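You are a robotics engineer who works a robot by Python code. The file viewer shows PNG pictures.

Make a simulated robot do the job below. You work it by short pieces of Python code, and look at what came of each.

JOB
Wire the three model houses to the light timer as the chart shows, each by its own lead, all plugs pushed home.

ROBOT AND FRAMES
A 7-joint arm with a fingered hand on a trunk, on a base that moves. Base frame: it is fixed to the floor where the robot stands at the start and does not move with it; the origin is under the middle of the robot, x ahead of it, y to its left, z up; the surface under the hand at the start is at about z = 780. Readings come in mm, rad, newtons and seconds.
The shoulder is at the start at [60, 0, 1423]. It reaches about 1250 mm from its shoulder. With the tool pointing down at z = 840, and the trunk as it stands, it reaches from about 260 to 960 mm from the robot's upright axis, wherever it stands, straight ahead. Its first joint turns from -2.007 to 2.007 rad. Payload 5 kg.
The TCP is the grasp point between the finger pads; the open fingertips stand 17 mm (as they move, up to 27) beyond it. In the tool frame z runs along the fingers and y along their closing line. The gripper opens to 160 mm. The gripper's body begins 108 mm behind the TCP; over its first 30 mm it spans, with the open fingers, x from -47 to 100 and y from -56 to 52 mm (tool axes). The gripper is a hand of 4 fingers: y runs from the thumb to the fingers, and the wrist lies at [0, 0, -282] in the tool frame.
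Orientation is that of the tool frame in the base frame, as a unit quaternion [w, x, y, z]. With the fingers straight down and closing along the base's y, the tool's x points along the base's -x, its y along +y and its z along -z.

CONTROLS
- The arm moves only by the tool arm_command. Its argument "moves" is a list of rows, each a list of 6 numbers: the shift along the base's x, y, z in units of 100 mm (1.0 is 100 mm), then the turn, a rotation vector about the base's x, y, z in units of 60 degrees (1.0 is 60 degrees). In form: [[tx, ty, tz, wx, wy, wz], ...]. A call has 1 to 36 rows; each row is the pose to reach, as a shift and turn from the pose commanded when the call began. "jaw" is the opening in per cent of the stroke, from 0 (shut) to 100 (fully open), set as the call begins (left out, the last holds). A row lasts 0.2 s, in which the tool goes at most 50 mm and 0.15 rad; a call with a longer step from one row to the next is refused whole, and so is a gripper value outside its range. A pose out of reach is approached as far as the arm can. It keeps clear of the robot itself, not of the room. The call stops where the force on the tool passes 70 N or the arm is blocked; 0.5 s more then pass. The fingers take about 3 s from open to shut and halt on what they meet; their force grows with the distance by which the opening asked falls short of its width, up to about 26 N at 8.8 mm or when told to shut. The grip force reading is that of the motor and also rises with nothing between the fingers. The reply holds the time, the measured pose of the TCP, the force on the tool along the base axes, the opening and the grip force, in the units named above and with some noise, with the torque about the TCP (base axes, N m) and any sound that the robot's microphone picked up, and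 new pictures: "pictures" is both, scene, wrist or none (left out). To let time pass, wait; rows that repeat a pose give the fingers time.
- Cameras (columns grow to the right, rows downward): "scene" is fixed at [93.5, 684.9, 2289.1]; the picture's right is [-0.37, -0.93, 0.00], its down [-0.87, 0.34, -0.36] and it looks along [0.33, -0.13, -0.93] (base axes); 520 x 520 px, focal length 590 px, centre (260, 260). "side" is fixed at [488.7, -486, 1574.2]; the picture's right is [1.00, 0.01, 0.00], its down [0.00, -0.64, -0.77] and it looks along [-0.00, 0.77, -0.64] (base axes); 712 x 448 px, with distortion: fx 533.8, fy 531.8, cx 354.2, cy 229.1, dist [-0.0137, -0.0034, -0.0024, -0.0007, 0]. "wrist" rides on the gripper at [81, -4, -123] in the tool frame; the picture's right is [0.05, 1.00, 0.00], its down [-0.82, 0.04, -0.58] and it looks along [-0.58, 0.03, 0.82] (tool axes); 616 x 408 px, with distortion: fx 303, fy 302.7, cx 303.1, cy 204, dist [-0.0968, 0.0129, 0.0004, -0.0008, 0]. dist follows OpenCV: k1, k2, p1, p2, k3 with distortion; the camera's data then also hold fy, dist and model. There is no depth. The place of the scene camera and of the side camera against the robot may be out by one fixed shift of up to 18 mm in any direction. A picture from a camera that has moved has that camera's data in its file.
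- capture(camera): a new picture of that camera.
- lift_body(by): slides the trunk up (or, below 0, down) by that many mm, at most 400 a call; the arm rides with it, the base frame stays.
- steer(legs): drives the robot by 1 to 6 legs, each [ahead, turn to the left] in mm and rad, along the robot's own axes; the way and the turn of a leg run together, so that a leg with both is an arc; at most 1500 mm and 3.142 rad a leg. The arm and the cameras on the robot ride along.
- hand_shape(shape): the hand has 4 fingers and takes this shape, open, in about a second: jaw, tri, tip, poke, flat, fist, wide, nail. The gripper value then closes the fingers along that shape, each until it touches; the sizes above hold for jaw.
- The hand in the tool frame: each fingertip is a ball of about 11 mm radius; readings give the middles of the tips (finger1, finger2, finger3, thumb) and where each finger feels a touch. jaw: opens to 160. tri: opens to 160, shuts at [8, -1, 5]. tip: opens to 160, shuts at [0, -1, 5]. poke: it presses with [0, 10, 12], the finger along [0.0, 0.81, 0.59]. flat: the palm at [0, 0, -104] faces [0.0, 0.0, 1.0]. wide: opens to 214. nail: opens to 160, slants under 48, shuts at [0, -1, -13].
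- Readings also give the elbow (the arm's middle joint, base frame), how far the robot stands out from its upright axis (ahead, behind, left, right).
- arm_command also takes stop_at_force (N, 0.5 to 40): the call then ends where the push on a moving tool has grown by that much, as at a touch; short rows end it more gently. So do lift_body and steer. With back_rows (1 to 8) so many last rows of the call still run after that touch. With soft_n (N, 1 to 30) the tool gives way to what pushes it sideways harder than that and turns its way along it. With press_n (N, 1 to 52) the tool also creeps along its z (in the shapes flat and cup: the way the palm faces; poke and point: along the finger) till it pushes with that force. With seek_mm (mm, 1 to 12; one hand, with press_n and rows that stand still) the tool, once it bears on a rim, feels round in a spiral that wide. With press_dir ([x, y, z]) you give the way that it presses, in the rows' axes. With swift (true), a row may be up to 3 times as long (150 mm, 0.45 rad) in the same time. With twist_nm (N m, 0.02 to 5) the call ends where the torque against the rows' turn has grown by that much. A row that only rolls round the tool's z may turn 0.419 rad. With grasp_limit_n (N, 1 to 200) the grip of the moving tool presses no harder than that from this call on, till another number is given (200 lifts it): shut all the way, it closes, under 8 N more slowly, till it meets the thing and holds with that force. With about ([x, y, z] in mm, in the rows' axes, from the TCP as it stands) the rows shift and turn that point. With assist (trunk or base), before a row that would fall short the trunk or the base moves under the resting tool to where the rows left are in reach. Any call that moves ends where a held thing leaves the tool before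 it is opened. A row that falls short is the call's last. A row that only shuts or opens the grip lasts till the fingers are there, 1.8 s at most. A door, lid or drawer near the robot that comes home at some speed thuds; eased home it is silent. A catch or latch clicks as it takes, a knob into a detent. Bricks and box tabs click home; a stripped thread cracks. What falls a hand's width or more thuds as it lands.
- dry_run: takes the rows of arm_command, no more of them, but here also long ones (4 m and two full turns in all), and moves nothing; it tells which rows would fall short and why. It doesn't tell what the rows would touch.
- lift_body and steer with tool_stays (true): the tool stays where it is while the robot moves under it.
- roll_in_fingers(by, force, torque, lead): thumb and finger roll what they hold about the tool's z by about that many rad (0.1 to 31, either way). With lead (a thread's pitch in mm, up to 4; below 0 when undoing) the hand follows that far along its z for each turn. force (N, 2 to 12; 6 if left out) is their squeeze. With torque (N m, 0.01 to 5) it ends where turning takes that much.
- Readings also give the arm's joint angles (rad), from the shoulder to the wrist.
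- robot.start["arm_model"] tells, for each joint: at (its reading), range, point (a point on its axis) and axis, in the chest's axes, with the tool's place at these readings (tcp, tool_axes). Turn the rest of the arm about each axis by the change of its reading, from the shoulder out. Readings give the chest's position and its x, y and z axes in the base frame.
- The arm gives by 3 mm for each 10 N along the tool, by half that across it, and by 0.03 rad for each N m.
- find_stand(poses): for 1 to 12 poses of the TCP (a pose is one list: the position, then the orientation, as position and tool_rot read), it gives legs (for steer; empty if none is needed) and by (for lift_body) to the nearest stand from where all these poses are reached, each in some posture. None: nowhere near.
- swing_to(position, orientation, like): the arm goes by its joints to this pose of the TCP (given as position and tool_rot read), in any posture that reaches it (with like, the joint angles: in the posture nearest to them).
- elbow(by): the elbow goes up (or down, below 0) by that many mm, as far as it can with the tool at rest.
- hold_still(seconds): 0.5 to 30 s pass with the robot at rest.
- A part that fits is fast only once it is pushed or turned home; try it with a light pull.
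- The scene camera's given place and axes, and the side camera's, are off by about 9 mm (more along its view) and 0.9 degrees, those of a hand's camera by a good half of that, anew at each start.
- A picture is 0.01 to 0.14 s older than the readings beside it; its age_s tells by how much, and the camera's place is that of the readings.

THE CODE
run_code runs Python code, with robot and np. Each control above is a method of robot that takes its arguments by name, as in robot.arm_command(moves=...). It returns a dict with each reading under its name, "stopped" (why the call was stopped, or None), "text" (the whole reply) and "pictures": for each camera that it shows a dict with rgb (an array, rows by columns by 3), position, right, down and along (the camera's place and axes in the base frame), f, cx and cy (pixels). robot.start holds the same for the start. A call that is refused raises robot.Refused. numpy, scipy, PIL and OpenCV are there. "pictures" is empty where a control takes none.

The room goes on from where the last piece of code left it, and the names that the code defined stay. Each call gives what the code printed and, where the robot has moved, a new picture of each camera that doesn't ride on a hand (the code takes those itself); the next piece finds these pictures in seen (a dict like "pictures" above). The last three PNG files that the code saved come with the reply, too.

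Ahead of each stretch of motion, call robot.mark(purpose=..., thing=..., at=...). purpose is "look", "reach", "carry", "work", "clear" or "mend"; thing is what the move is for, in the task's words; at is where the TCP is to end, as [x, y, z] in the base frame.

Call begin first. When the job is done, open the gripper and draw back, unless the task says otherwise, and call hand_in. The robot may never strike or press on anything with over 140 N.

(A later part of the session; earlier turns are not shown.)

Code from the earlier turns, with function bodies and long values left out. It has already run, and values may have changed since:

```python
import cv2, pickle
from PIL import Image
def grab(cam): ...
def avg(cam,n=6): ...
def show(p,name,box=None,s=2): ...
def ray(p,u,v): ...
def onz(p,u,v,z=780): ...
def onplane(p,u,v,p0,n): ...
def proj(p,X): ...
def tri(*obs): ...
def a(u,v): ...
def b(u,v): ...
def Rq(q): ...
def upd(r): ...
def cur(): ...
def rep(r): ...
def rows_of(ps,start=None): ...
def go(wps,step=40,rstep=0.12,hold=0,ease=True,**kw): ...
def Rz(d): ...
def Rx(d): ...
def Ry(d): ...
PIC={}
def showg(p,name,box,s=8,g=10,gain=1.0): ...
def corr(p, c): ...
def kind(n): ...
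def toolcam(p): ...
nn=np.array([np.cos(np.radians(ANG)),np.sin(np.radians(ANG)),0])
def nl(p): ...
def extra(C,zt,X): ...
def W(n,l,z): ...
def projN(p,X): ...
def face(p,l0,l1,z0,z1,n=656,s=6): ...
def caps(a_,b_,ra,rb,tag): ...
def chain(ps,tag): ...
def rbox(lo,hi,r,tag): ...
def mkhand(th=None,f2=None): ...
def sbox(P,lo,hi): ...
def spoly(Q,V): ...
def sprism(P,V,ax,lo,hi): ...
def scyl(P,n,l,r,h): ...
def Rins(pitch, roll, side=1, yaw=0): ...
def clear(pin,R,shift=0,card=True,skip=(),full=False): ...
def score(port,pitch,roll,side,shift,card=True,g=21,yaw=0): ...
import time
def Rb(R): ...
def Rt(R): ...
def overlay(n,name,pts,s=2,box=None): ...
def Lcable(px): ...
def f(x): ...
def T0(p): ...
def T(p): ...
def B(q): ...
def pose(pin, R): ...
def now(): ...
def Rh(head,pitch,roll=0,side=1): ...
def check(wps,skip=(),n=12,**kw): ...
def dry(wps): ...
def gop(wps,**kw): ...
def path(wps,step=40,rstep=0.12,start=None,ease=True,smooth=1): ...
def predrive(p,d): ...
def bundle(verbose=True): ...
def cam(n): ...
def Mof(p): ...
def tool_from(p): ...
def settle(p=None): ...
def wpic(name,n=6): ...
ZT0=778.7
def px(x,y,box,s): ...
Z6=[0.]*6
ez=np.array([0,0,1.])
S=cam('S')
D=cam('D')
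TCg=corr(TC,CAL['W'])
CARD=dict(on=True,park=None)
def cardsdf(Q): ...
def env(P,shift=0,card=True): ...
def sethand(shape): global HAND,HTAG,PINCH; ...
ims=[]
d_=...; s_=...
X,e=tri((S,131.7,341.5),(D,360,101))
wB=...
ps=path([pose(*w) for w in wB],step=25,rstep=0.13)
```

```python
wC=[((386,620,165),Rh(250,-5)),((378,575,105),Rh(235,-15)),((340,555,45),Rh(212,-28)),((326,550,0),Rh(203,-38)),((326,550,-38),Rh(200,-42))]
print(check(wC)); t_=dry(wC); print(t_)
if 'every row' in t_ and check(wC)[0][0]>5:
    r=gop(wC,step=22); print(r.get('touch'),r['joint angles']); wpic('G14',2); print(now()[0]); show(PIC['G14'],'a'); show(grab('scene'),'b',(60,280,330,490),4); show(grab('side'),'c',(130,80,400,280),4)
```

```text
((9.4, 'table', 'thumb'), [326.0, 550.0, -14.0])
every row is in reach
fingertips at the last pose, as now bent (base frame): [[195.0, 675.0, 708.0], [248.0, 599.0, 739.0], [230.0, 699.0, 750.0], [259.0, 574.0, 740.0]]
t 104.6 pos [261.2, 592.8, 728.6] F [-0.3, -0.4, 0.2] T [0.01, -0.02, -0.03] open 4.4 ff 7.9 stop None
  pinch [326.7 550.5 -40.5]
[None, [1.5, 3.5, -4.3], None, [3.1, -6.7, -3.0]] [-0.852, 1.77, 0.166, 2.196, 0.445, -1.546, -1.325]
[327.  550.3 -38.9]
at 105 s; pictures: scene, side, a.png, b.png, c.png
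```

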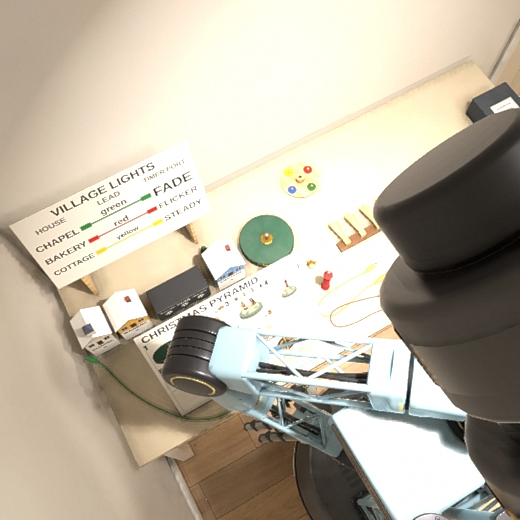

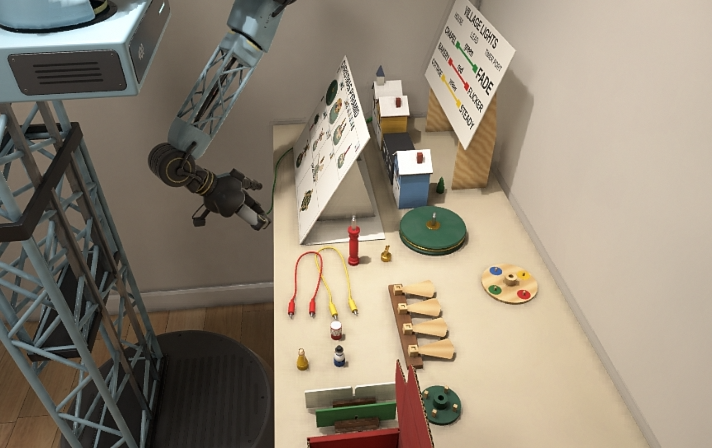

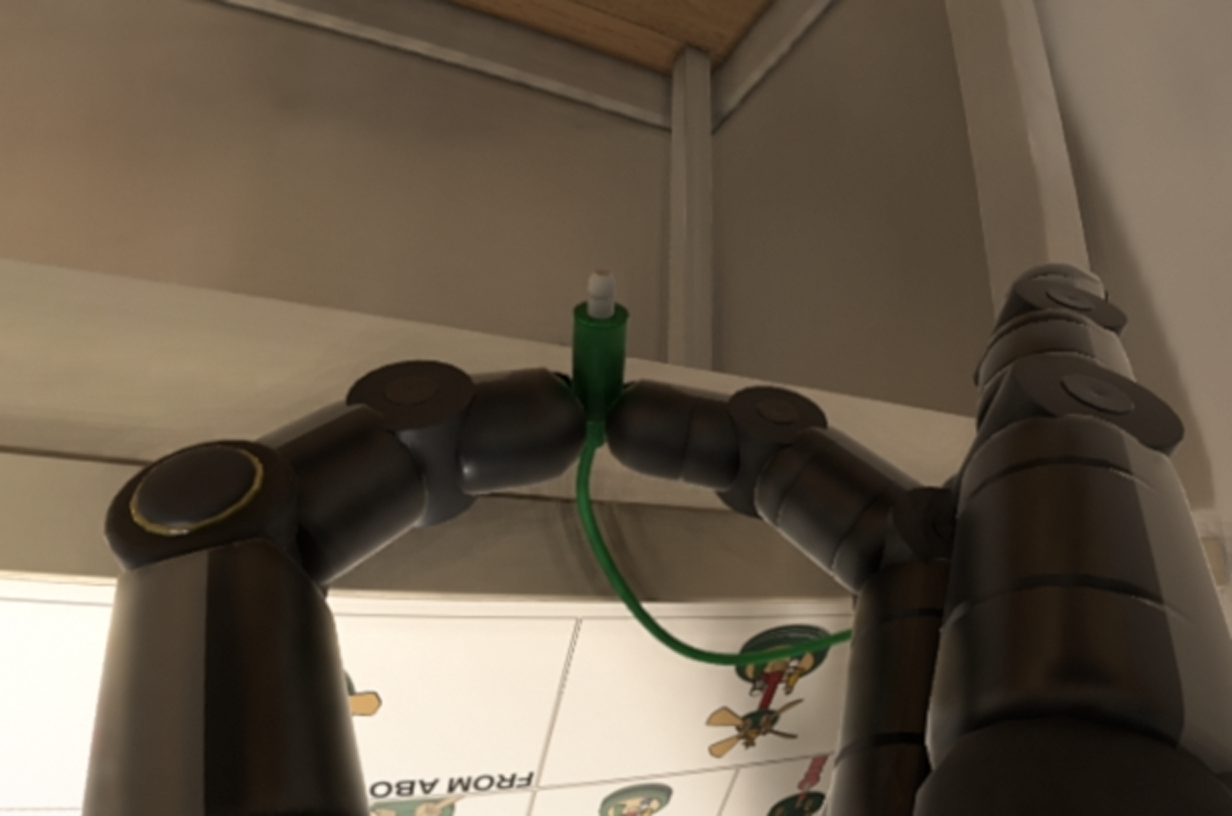

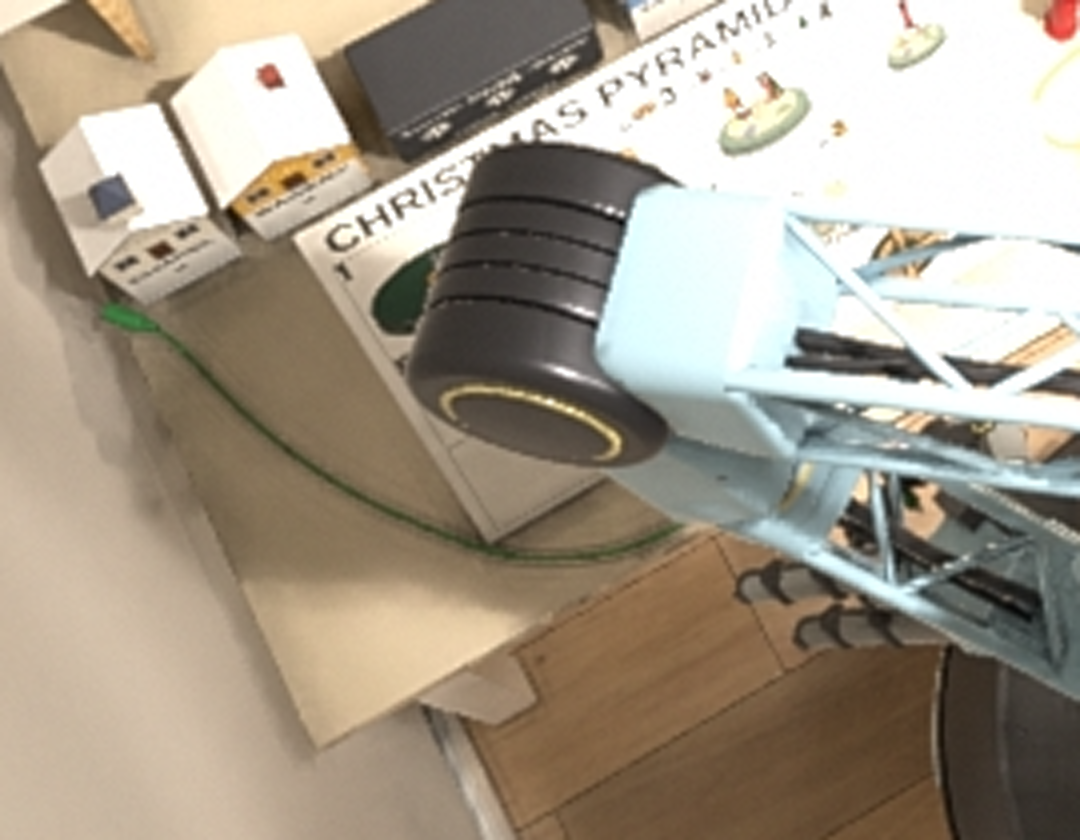

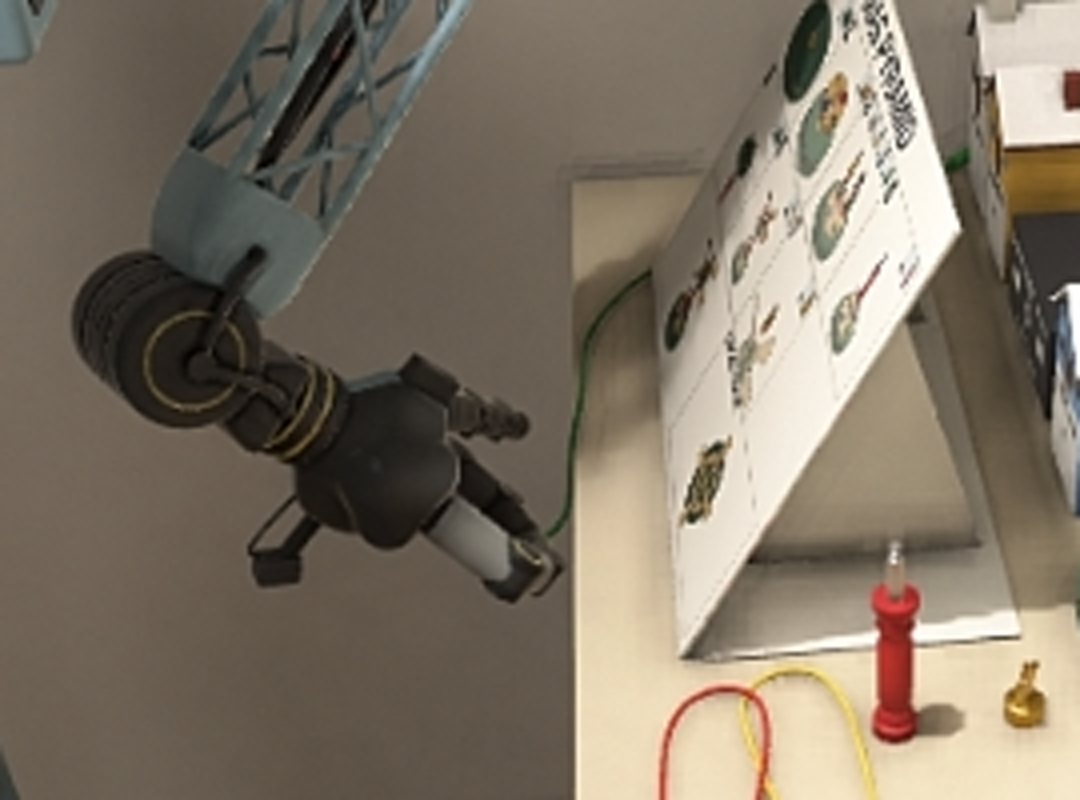

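```python
res=[]
for hd in(235,245,255,265):
  for ro in(0,-10,-20,-30):
    for n_ in(386,392,398):
      for h_ in (15,18,22):
        c_=clear(np.array([n_,458,h_]),Rh(hd,0,ro))
        if c_[0]>1: res.append((n_,-h_,c_,hd,ro))
res.sort(reverse=True); print(res[:6]); print([x for x in res if x[0]==392][:6])
c=cam('G14')
for uv in[(100,143),(400,193),(30,226),(300,248)]: print('slab',T(onplane(c,*uv,B((361,0,0)),nn)))
```

```text
[(392, -22, (2.4, 'table', 'f2'), 235, -20), (392, -22, (2.3, 'card', 'thumb'), 245, -20), (386, -18, (2.4, 'card', 'thumb'), 235, -10), (386, -22, (4.4, 'card', 'thumb'), 235, -10), (386, -22, (3.4, 'table', 'f2'), 265, -20), (386, -22, (3.4, 'table', 'f2'), 255, -20)]
[(392, -22, (2.4, 'table', 'f2'), 235, -20), (392, -22, (2.3, 'card', 'thumb'), 245, -20)]
slab [361.  461.  -68.9]
slab [361.  635.2 -68.3]
slab [361.  440.  -26.7]
slab [361.  565.3 -27.3]
at 105 s; pictures: none, as the robot has not moved
```

```python
wD=[((326,545,5),Rh(203,-36,-2)),((345,525,45),Rh(215,-22,-6)),((385,480,60),Rh(238,-5,-12)),((390,458,40),Rh(242,0,-12)),((387,458,20),Rh(240,0,-11))]
print(check(wD)); t_=dry(wD); print(t_)
robot.mark(purpose='carry',thing='green lead, onto the strip before the card',at=list(pose(*wD[-1])[0]))
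if 'every row' in t_:
    r=gop(wD,step=20); print(r.get('touch'),r['joint angles']); wpic('G15',2); print(now()[0]); show(PIC['G15'],'a'); show(grab('scene'),'b',(60,280,330,490),4); show(grab('side'),'c',(130,80,400,280),4)
```

```text
((1.5, 'card', 'thumb'), [387.0, 458.0, 20.0])
every row is in reach
fingertips at the last pose, as now bent (base frame): [[221.0, 514.0, 764.0], [313.0, 508.0, 795.0], [239.0, 572.0, 766.0], [338.0, 498.0, 802.0]]
t 108.1 pos [324.2, 503.5, 785.8] F [0.4, -0.4, -0.6] T [0.01, -0.01, -0.01] open 4.3 ff 8.1 stop None
  pinch [384.7 458.7  20.2]
[None, [3.0, 4.0, -5.2], None, [2.8, -6.6, -3.0]] [-0.852, 1.384, -0.171, 2.32, 0.031, -0.597, -1.812]
[383.3 459.6  19.5]
at 108 s; pictures: scene, side, a.png, b.png, c.png
```

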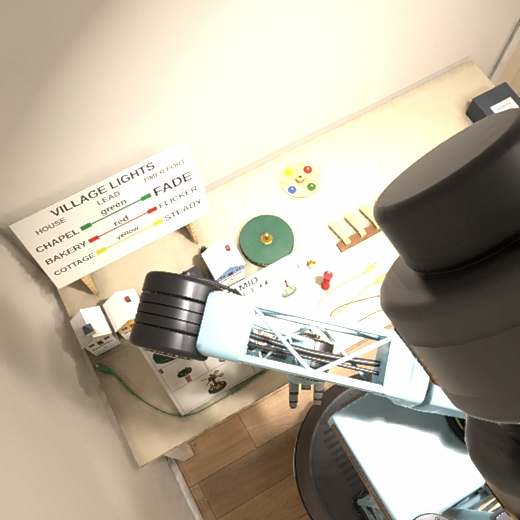

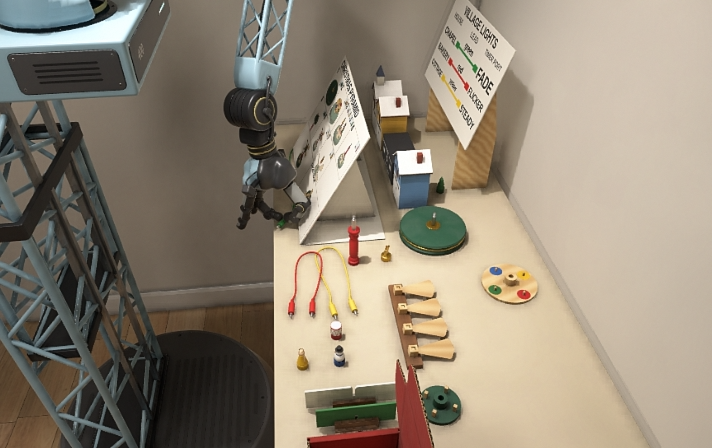

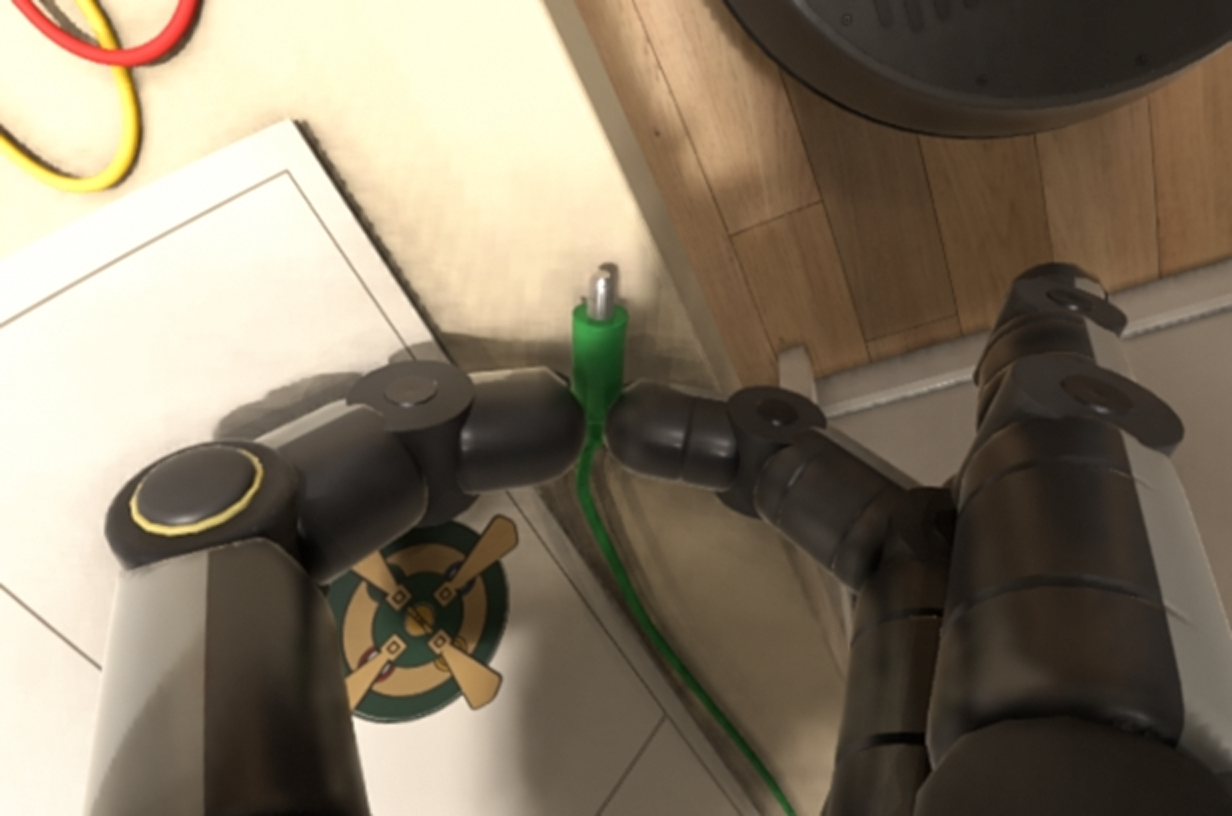

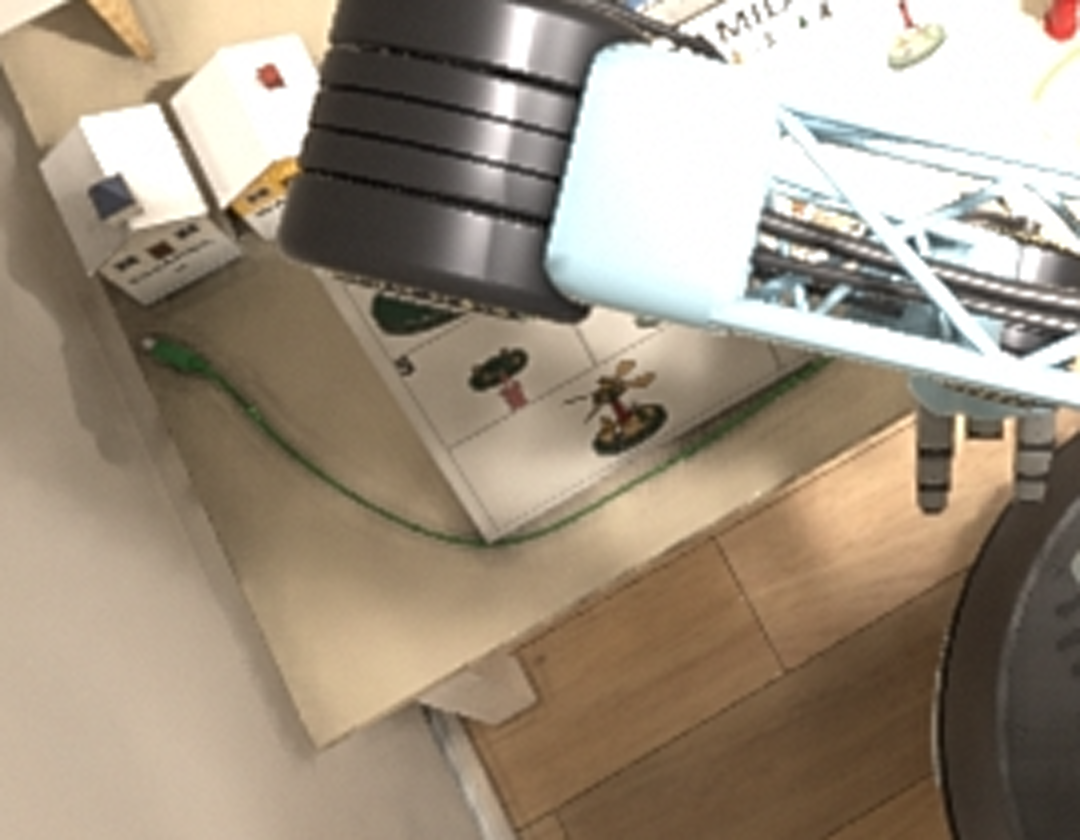

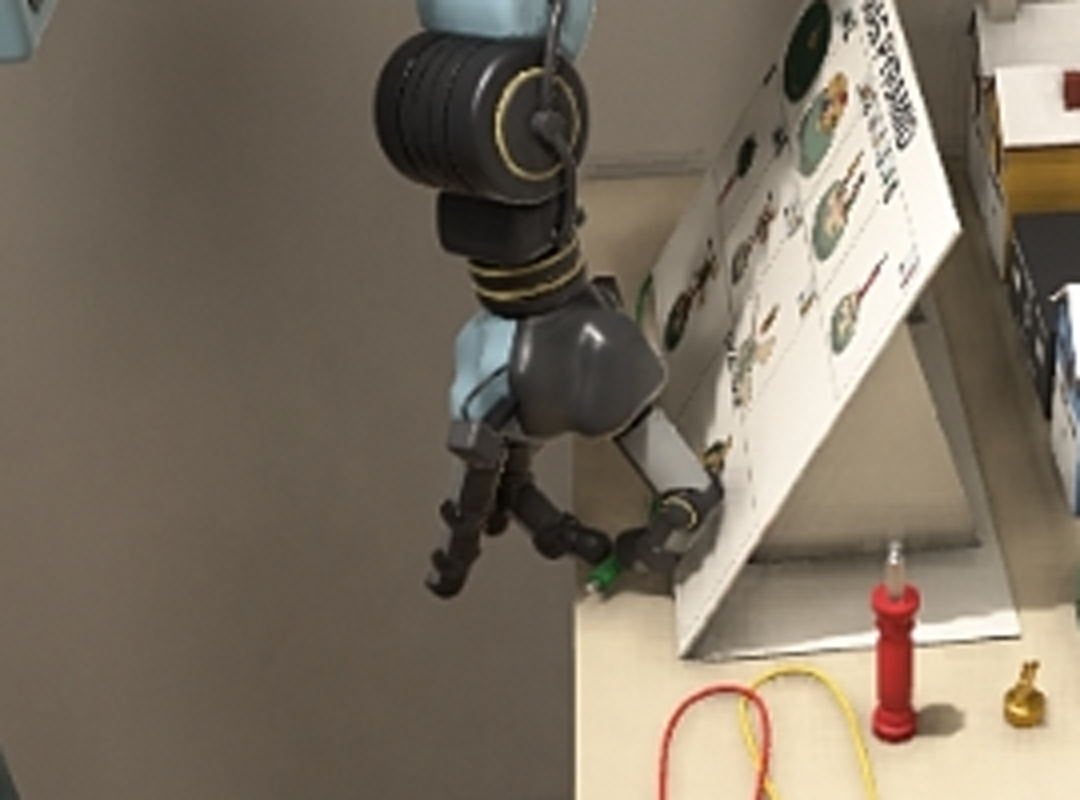

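```python
robot.mark(purpose='clear',thing='green lead',at=list(B((420,500,220))))
R_=now()[1]; p_=now()[0]
ps=[pose(p_+[2,0,-2],R_)]*2+[pose(p_+[2,0,-2.5],R_)]
r=upd(robot.arm_command(moves=rows_of(ps),jaw=10)); rep(r); print(r.get('touch')); settle()
r=gop([((380,462,50),R_),((400,490,160),Rh(250,0,0))],step=25); wpic('G16',2); show(PIC['G16'],'a')
```

```text
t 109.2 pos [326.6, 503.3, 782.7] F [-0.4, 0.2, 2.0] T [-0.01, -0.04, 0.02] open 14.7 ff 0.1 stop None
[None, None, None, [-6.3, -53.9, -11.8]]
t 111.3 pos [335.6, 537.9, 926.4] F [0.9, -0.6, -0.9] T [0.0, 0.01, -0.01] open 15.9 ff 0.0 stop None
  pinch [402.6 490.4 160.7]
at 111 s; pictures: scene, side, a.png
```

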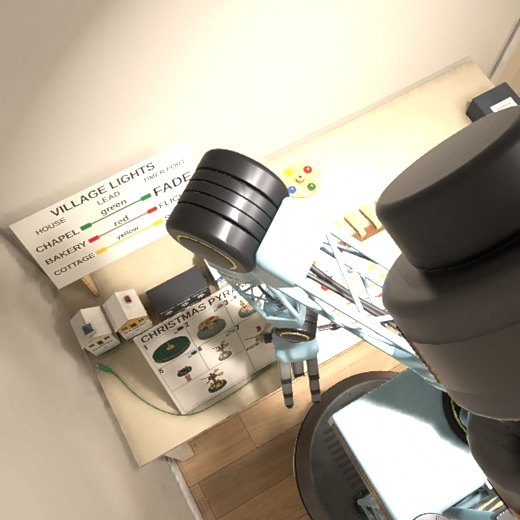

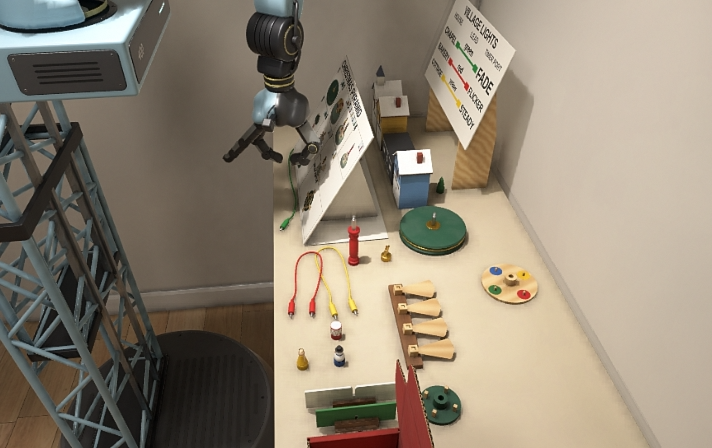

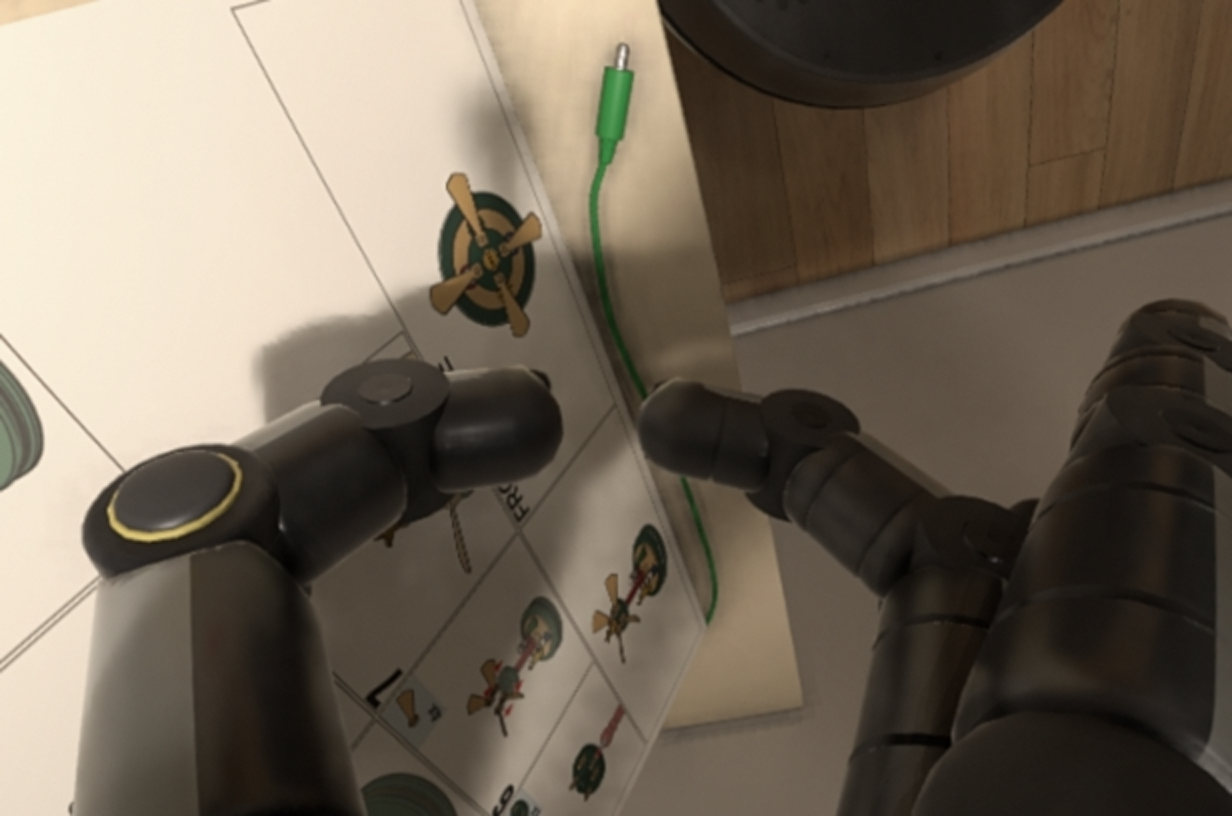

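```python
D4=avg('side'); S4=avg('scene'); showg(D4,'a',(285,45,400,255),6); showg(S4,'b',(120,235,340,425),5)
```

```text
at 111 s; pictures: a.png, b.png
```

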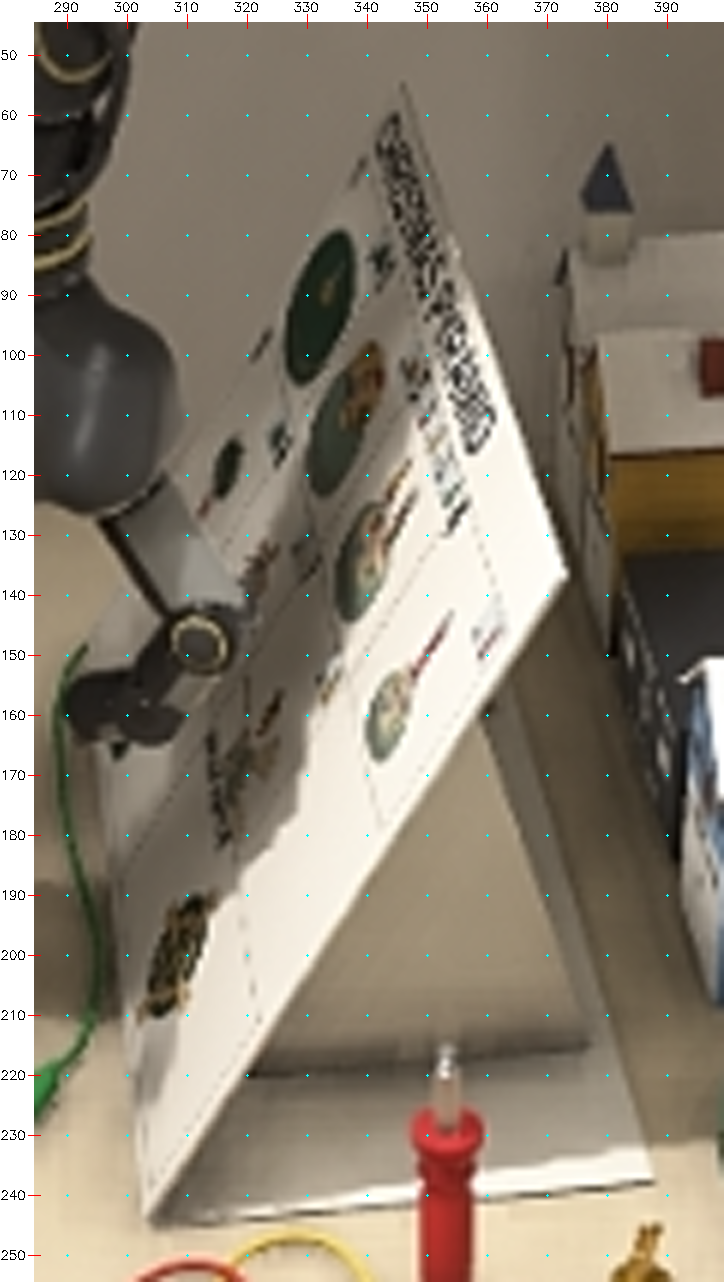

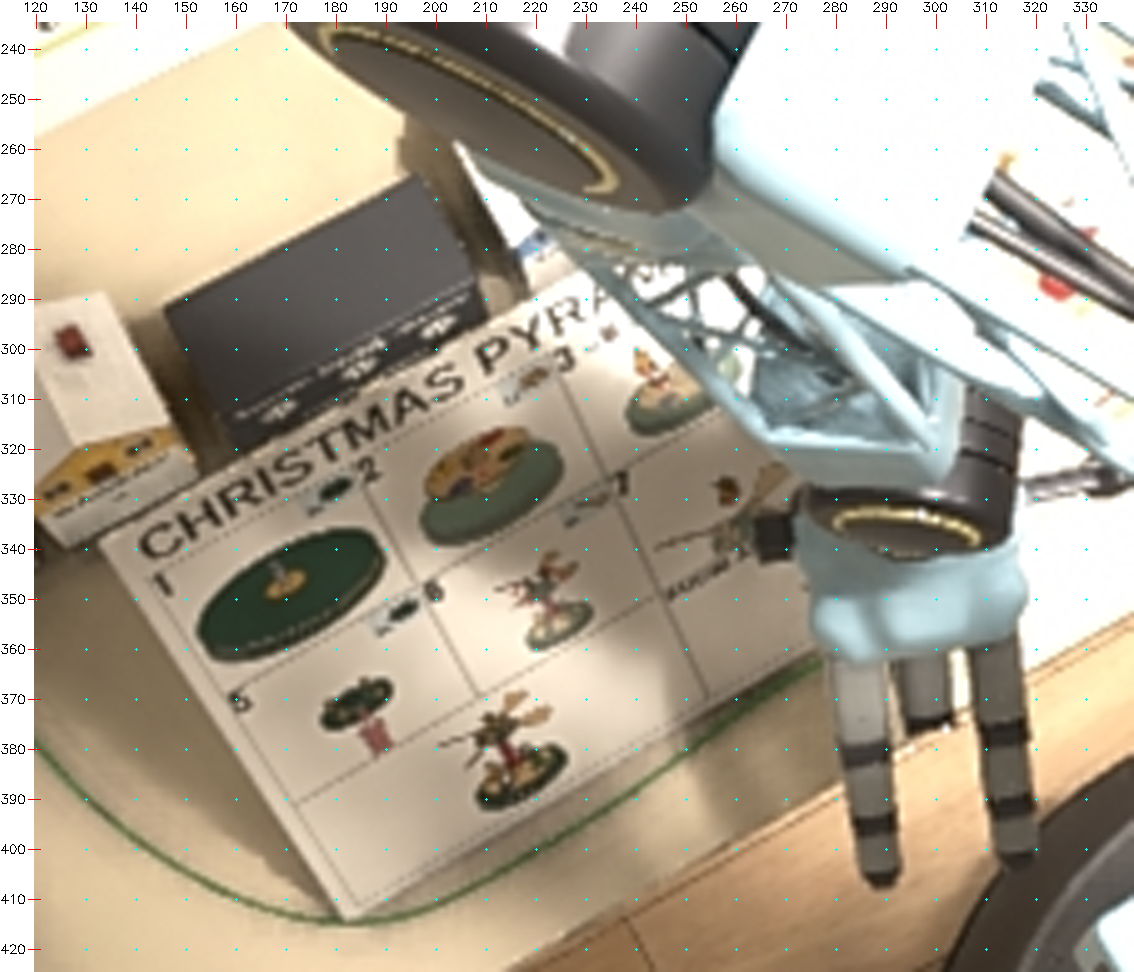

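```python
print(T(onz(D,373.2,136.7,ZT0+261.6)),T(onz(D,346,55,ZT0+261.6)),T(onz(D,369.5,137.7,ZT0+261.6)),T(onz(D,345.3,55.5,ZT0+261.6)))
Rc=Rh(270.85,0,30); print(Rc.apply([0,0,1.])*100,Rc.apply([0,1.,0])*100)
top=np.array([575,585,261.]); sd=Rc.apply([0,0,1.])
wE=[((455,545,300),Rh(262,0,12)),(top-45*sd,Rc)]
print(check(wE)); t_=dry(wE+[(top+85*sd,Rc)]); print(t_)
robot.mark(purpose='reach',thing='pyramid card',at=list(B(top+80*sd)))
r=gop(wE,step=35)
r=upd(robot.hand_shape(shape='jaw')); PINCH=np.array([0,-1,5.]); settle(); print(now()[0],top-27*sd)
ps=[pose(top+s*sd,Rc) for s in np.r_[np.linspace(-24,80,11),84,85]]
r=upd(robot.arm_command(moves=rows_of(ps),jaw=14)); print(r['text']); wpic('C1',2); print(now()[0]); show(PIC['C1'],'a')
```

```text
[576.9 376.  261.6] [569.7 797.3 261.6] [569.2 373.  261.6] [567.6 794.2 261.6]
[-50.   -0.7 -86.6] [-86.6  -1.3  50. ]
((16.4, 'card', 'thumb'), [528.0, 566.0, 300.0])
every row is in reach
fingertips at the last pose, as now bent (base frame): [[353.0, 601.0, 1029.0], [437.0, 643.0, 975.0], [345.0, 660.0, 1028.0], [472.0, 648.0, 958.0]]
t 113.8 pos [510.8, 653.4, 1067.0] F [0.1, -0.7, 0.5] T [-0.02, 0.0, 0.01] open 15.9 ff 0.0 stop None
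  pinch [597.5 583.3 298.8]
[586.5 583.3 285. ] [588.5 585.2 284.4]
time: 117.8
position: [458.6, 648.6, 970.1]
tool_rot: [0.195, 0.73, -0.633, -0.17]
wrist_force: [-0.5, -0.5, -0.1]
torque: [0.02, 0.03, 0.0]
opening: 23.7
finger_force: 0.0
shape: jaw
fingertips: [[29.9, 20.9, 6.4], [-0.1, 20.6, 5.8], [-30.1, 21.5, 5.6], [0.0, -26.1, 3.9]]
joint angles: [-0.024, 1.133, 0.527, 1.782, -0.377, 0.848, -2.424]
elbow: [515.6, 415.0, 1597.6]
joints allow a turn about the tool's z of: [6.283, -1.047]
trunk travel left (down, up): [-775.0, 215.0]
robot x, y, heading: [-1.3, 313.1, 0.136]
stands out: [708.0, 310.0, 350.0, 350.0]
chest position: [0.2, 313.4, 1418.8]
chest axes: [[0.9902, 0.1396, 0.0], [-0.1396, 0.9902, -0.0002], [0.0, 0.0002, 1.0]]
[531.9 584.1 188. ]
at 118 s; pictures: scene, side, a.png
```

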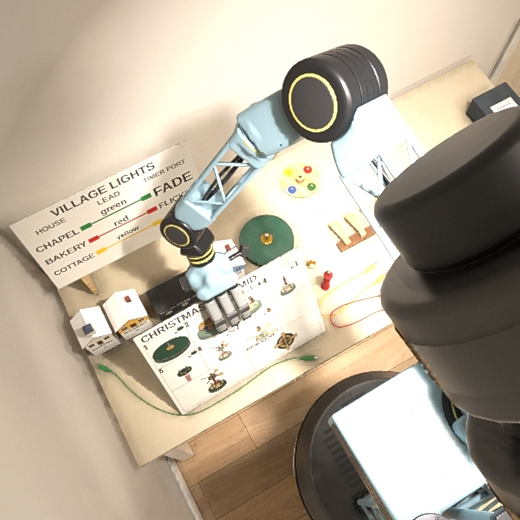

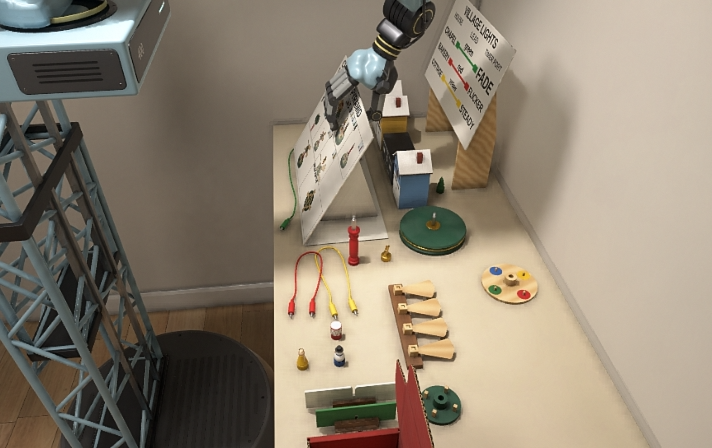

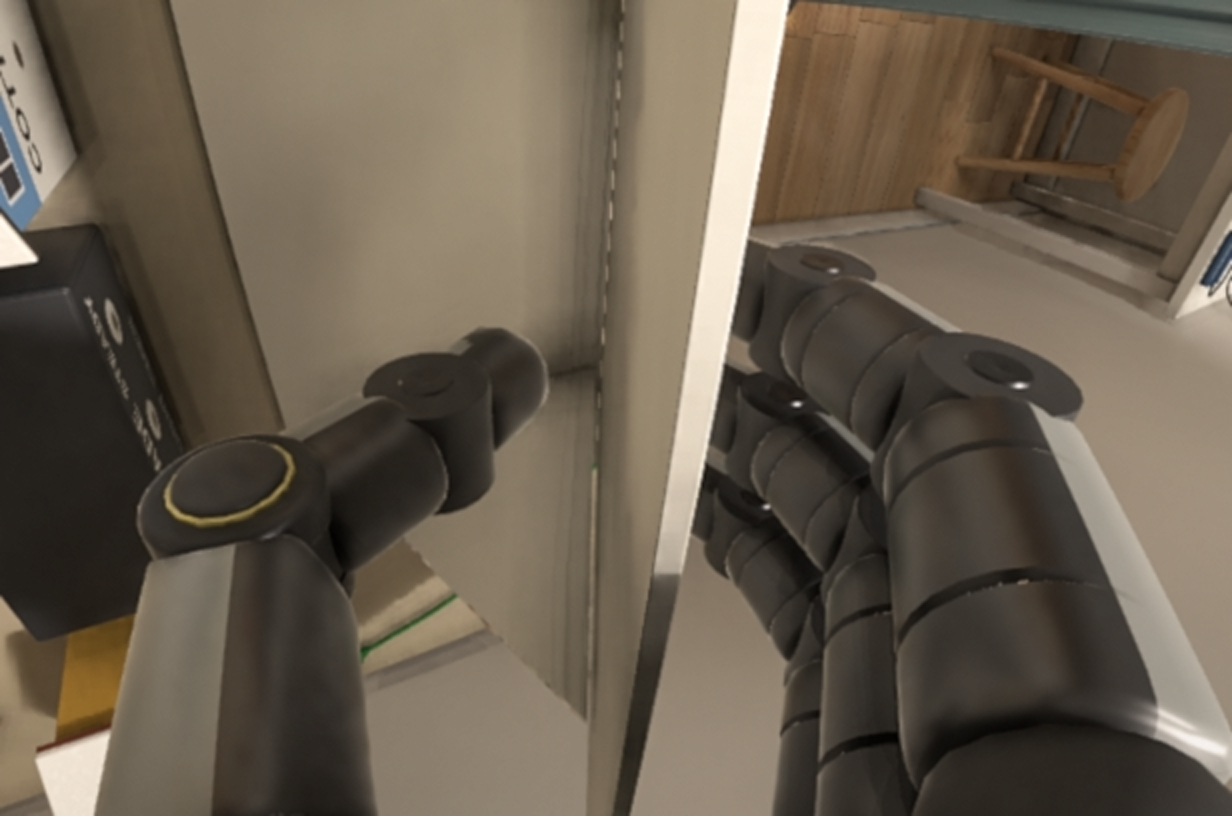

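```python
for uv in[(348,170),(362,170),(366,20),(388,20),(328,280),(341,280)]: print(onplane(TCg,*uv,[0,0,-80],ez))
p_,R_=now(); yv=R_.apply([0,1.,0]); pc=p_+5.5*yv
r=upd(robot.arm_command(moves=rows_of([pose(pc,R_)]))); 
r=upd(robot.arm_command(moves=[Z6]*2,jaw=0,grasp_limit_n=200)); rep(r); print(r.get('touch')); settle()
CARDGRIP=now(); print(CARDGRIP[0])
robot.mark(purpose='carry',thing='pyramid card, aside to the back of the table',at=list(B((797,-95,188))))
r=gop([(CARDGRIP[0]+[0,0,70],CARDGRIP[1])],step=14,hold=2); print(r['text']); wpic('C2',1); show(PIC['C2'],'a')
```

```text
[ 58.7   4.1 -80. ]
[ 58.8   6.2 -80. ]
[ 77.9   3.7 -80. ]
[ 78.1   6.1 -80. ]
[ 35.    3.7 -80. ]
[ 35.1   6.2 -80. ]
t 120.1 pos [453.2, 648.1, 973.4] F [-0.1, -0.1, -0.1] T [0.01, 0.1, 0.0] open 0.0 ff 26.3 stop None
[[29.4, 1.3, 6.6], [0.5, 1.0, 5.9], [-30.2, 1.2, 6.1], [-0.1, -2.4, 2.9]]
[527.7 584.8 189.3]
t 121.8 pos [454.2, 647.0, 1043.4] F [0.6, 0.0, -2.0] T [-0.02, 0.0, -0.03] open 0.0 ff 26.1 stop None
  pinch [531.1 584.  259.9]
time: 121.8
position: [454.2, 647.0, 1043.4]
tool_rot: [0.195, 0.73, -0.633, -0.17]
wrist_force: [0.6, 0.0, -2.0]
mean force: [-0.58, -0.15, -2.98]
torque: [-0.02, 0.0, -0.03]
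opening: 0.0
finger_force: 26.1
shape: jaw
fingertips: [[30.8, 8.8, 6.4], [0.5, 8.7, 5.9], [-30.3, 9.1, 5.7], [-0.5, -11.1, 3.5]]
touch: [[29.8, 1.1, 4.7], [-0.1, 1.2, 5.7], [-29.8, 1.4, 4.2], [0.2, -2.1, 5.1]]
joint angles: [0.002, 1.004, 0.569, 1.845, -0.323, 0.908, -2.428]
elbow: [492.7, 404.5, 1657.6]
joints allow a turn about the tool's z of: [6.283, -1.222]
trunk travel left (down, up): [-775.0, 215.0]
robot x, y, heading: [-1.3, 313.1, 0.136]
stands out: [704.0, 310.0, 350.0, 350.0]
chest position: [0.4, 313.4, 1418.5]
chest axes: [[0.9902, 0.1396, -0.0002], [-0.1396, 0.9902, -0.0002], [0.0002, 0.0002, 1.0]]
at 122 s; pictures: scene, side, a.png
```

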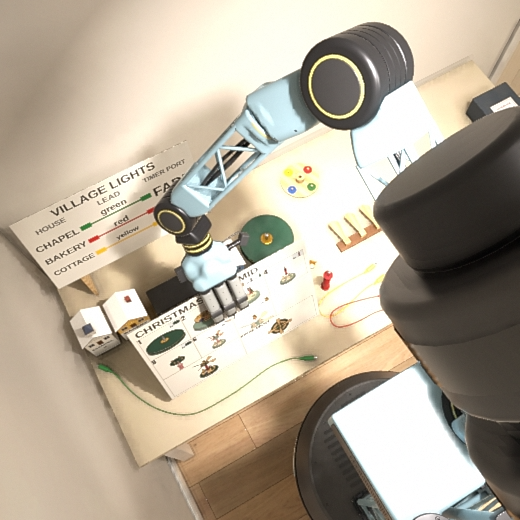

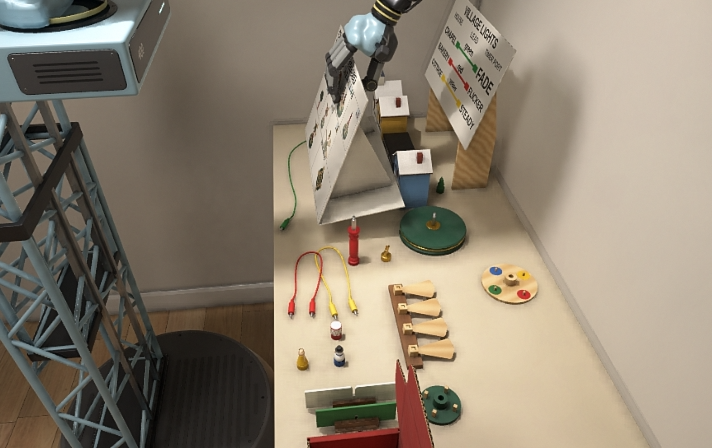

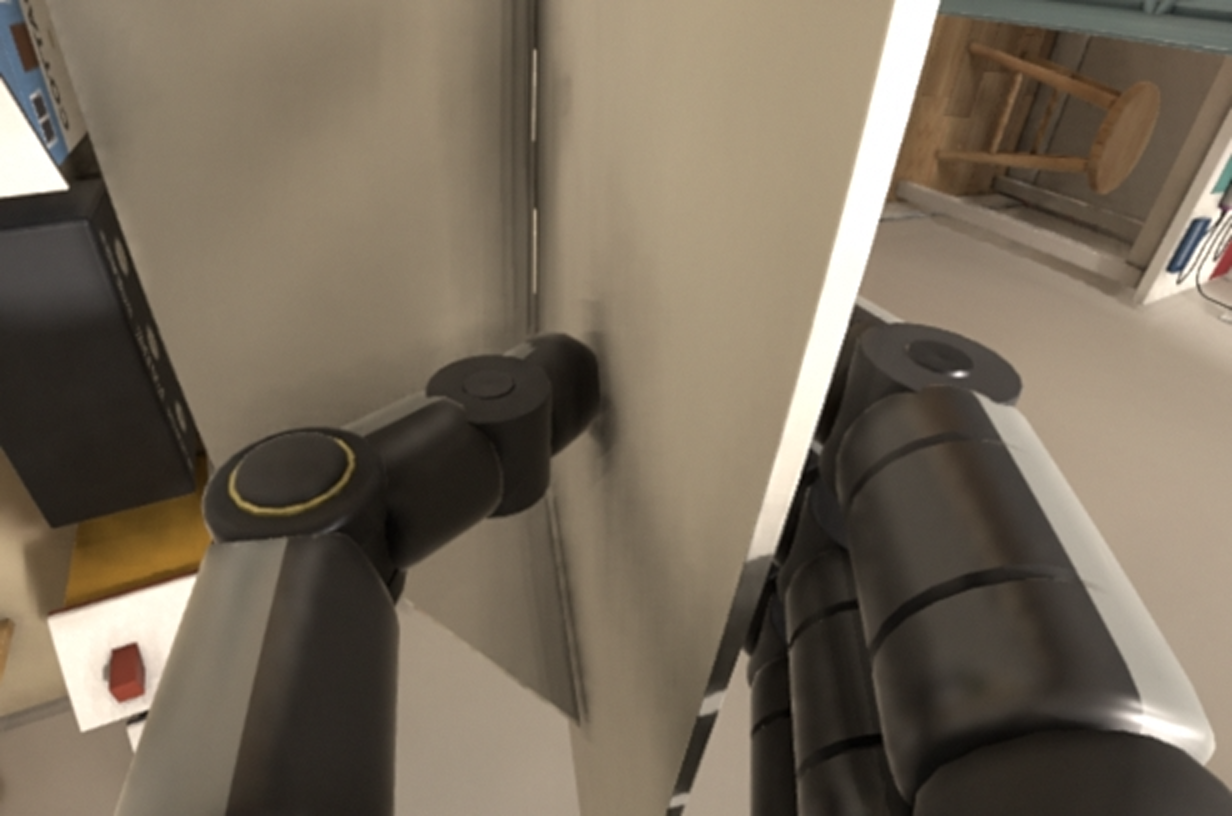

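```python
def cardpts(tilt,grip):
    pts=[]
    for l in np.linspace(373,796,12):
        for a_,b_ in[((422,0),(574,262)),((422,0),(614,0))]:
            for t in np.linspace(0,1,7): pts.append((a_[0]+(b_[0]-a_[0])*t,l,a_[1]+(b_[1]-a_[1])*t))
    P=np.array(pts)-grip[0]; P=Ry(-tilt).apply(P); return grip[1].inv().apply(P)
CP=cardpts(11,CARDGRIP); print((CARDGRIP[1].apply(CP)+[531,584,260])[[0,6,13]])
def checkcard(wps,skip=(),start=None):
    out=[]
    for p,R in path([pose(*w) for w in wps],step=12,rstep=0.04,ease=False,start=start):
        pin=T(p+R.apply(PINCH)); P=Rt(R).apply(CP)+pin; E=env(P); E['trunk']=np.hypot(P[:,0]-39,P[:,1]-311)-150
        out.append(min((round(float(d.min()),1),k,pin.round().tolist()) for k,d in E.items() if k not in skip))
    return out
CARD['on']=False; settle()
def Rcard(turn): return Rz(turn)*CARDGRIP[1]
wF=[((505,580,320),Rcard(0)),((510,540,400),Rcard(-15)),((590,380,400),Rcard(-110)),((700,230,380),Rcard(-170)),((790,20,330),Rcard(-180.8)),((830,-95,265),Rcard(-180.8)),((833,-95,225),Rcard(-180.8))]
o=checkcard(wF); print(o[0],min(o[6:]),sorted(o)[:1]); print(sorted(set((x[0]//5*5,x[1]) for x in o))[:10]); print(check(wF)); print(dry(wF))
```

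```text
[[463.4 372.2  54.1]
 [562.6 372.2 340.2]
 [651.8 372.2  90.7]]
(9.1, 'bak', [525.0, 584.0, 272.0]) (19.1, 'table', [833.0, -95.0, 225.0]) [(9.1, 'bak', [525.0, 584.0, 272.0])]
[(5.0, 'bak'), (10.0, 'bak'), (15.0, 'bak'), (15.0, 'table'), (20.0, 'bak'), (25.0, 'bak'), (30.0, 'disp'), (30.0, 'table'), (35.0, 'bak'), (35.0, 'chart')]
((15.4, 'wall', 'f3'), [833.0, -95.0, 225.0])
would fall short: row 11, 12 (row 11: joint 6, 7 at its end (1 is at the shoulder); short by 57.0 mm and 3.037 rad; another posture of the arm reaches the last pose; with assist the robot looks for a place from which the rows are in reach)
fingertips at the last pose, as now bent (base frame): [[845.0, 42.0, 1008.0], [848.0, 12.0, 1008.0], [852.0, -17.0, 1008.0], [830.0, 10.0, 1000.0]]
at 122 s; pictures: scene, side
```

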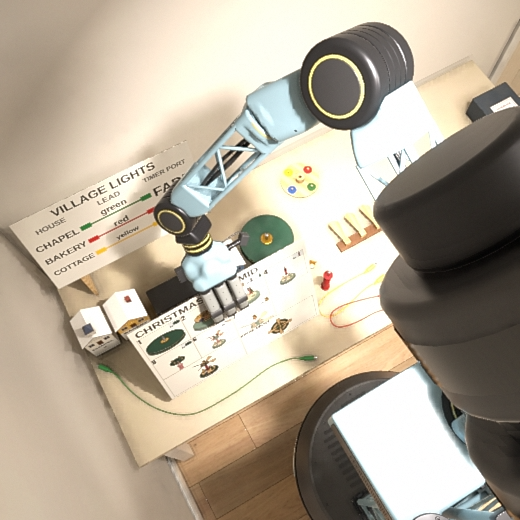

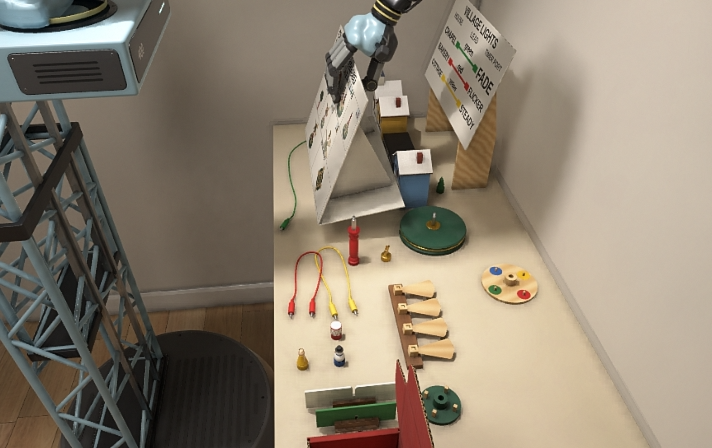

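```python
def rows_of(ps,start=None):
    p,R=start or cur(); out=[]; prev=np.zeros(3)
    for q,Q in ps:
        v=(Q*R.inv()).as_rotvec(); a_=np.linalg.norm(v)
        if a_>1e-6:
            v2=v/a_*(a_-2*np.pi)
            if np.linalg.norm(v2-prev)<np.linalg.norm(v-prev): v=v2
        prev=v; out.append(list(map(float,np.r_[(q-p)/100,v/(np.pi/3)])))
    return out
t_=dry(wF); print(t_)
ps=path([pose(*w) for w in wF[:-1]],step=38,rstep=0.135,smooth=2); print(len(ps))
if 'every row' in t_ and len(ps)<=36:
    r=upd(robot.arm_command(moves=rows_of(ps))); print(r['text']); wpic('C3',1); print(now()[0]); show(PIC['C3'],'a')
```

```text
every row is in reach
fingertips at the last pose, as now bent (base frame): [[845.0, 42.0, 1008.0], [848.0, 12.0, 1008.0], [852.0, -17.0, 1008.0], [830.0, 10.0, 1000.0]]
35
time: 129.3
position: [834.5, 10.9, 1047.8]
tool_rot: [0.173, 0.636, 0.726, 0.196]
wrist_force: [-0.4, 0.1, -2.6]
torque: [-0.02, -0.01, -0.04]
opening: 0.0
finger_force: 26.1
shape: jaw
fingertips: [[30.8, 8.8, 6.4], [0.7, 9.5, 6.7], [-30.3, 9.1, 5.7], [-0.5, -11.1, 3.5]]
touch: [[29.8, 0.8, 5.0], [0.0, 1.2, 5.1], [-30.4, 1.0, 4.7], [-0.2, -2.9, 4.5]]
joint angles: [0.675, 0.979, 0.079, 1.614, 1.129, 0.265, -1.698]
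elbow: [439.6, 101.9, 1661.0]
joints allow a turn about the tool's z of: [4.712, -3.316]
trunk travel left (down, up): [-775.0, 215.0]
robot x, y, heading: [-1.2, 313.1, 0.136]
stands out: [819.0, 310.0, 350.0, 472.0]
chest position: [0.3, 313.3, 1418.8]
chest axes: [[0.9902, 0.1397, -0.0001], [-0.1397, 0.9902, -0.0001], [0.0001, 0.0001, 1.0]]
[829.5 -97.2 265.6]
at 129 s; pictures: scene, side, a.png
```

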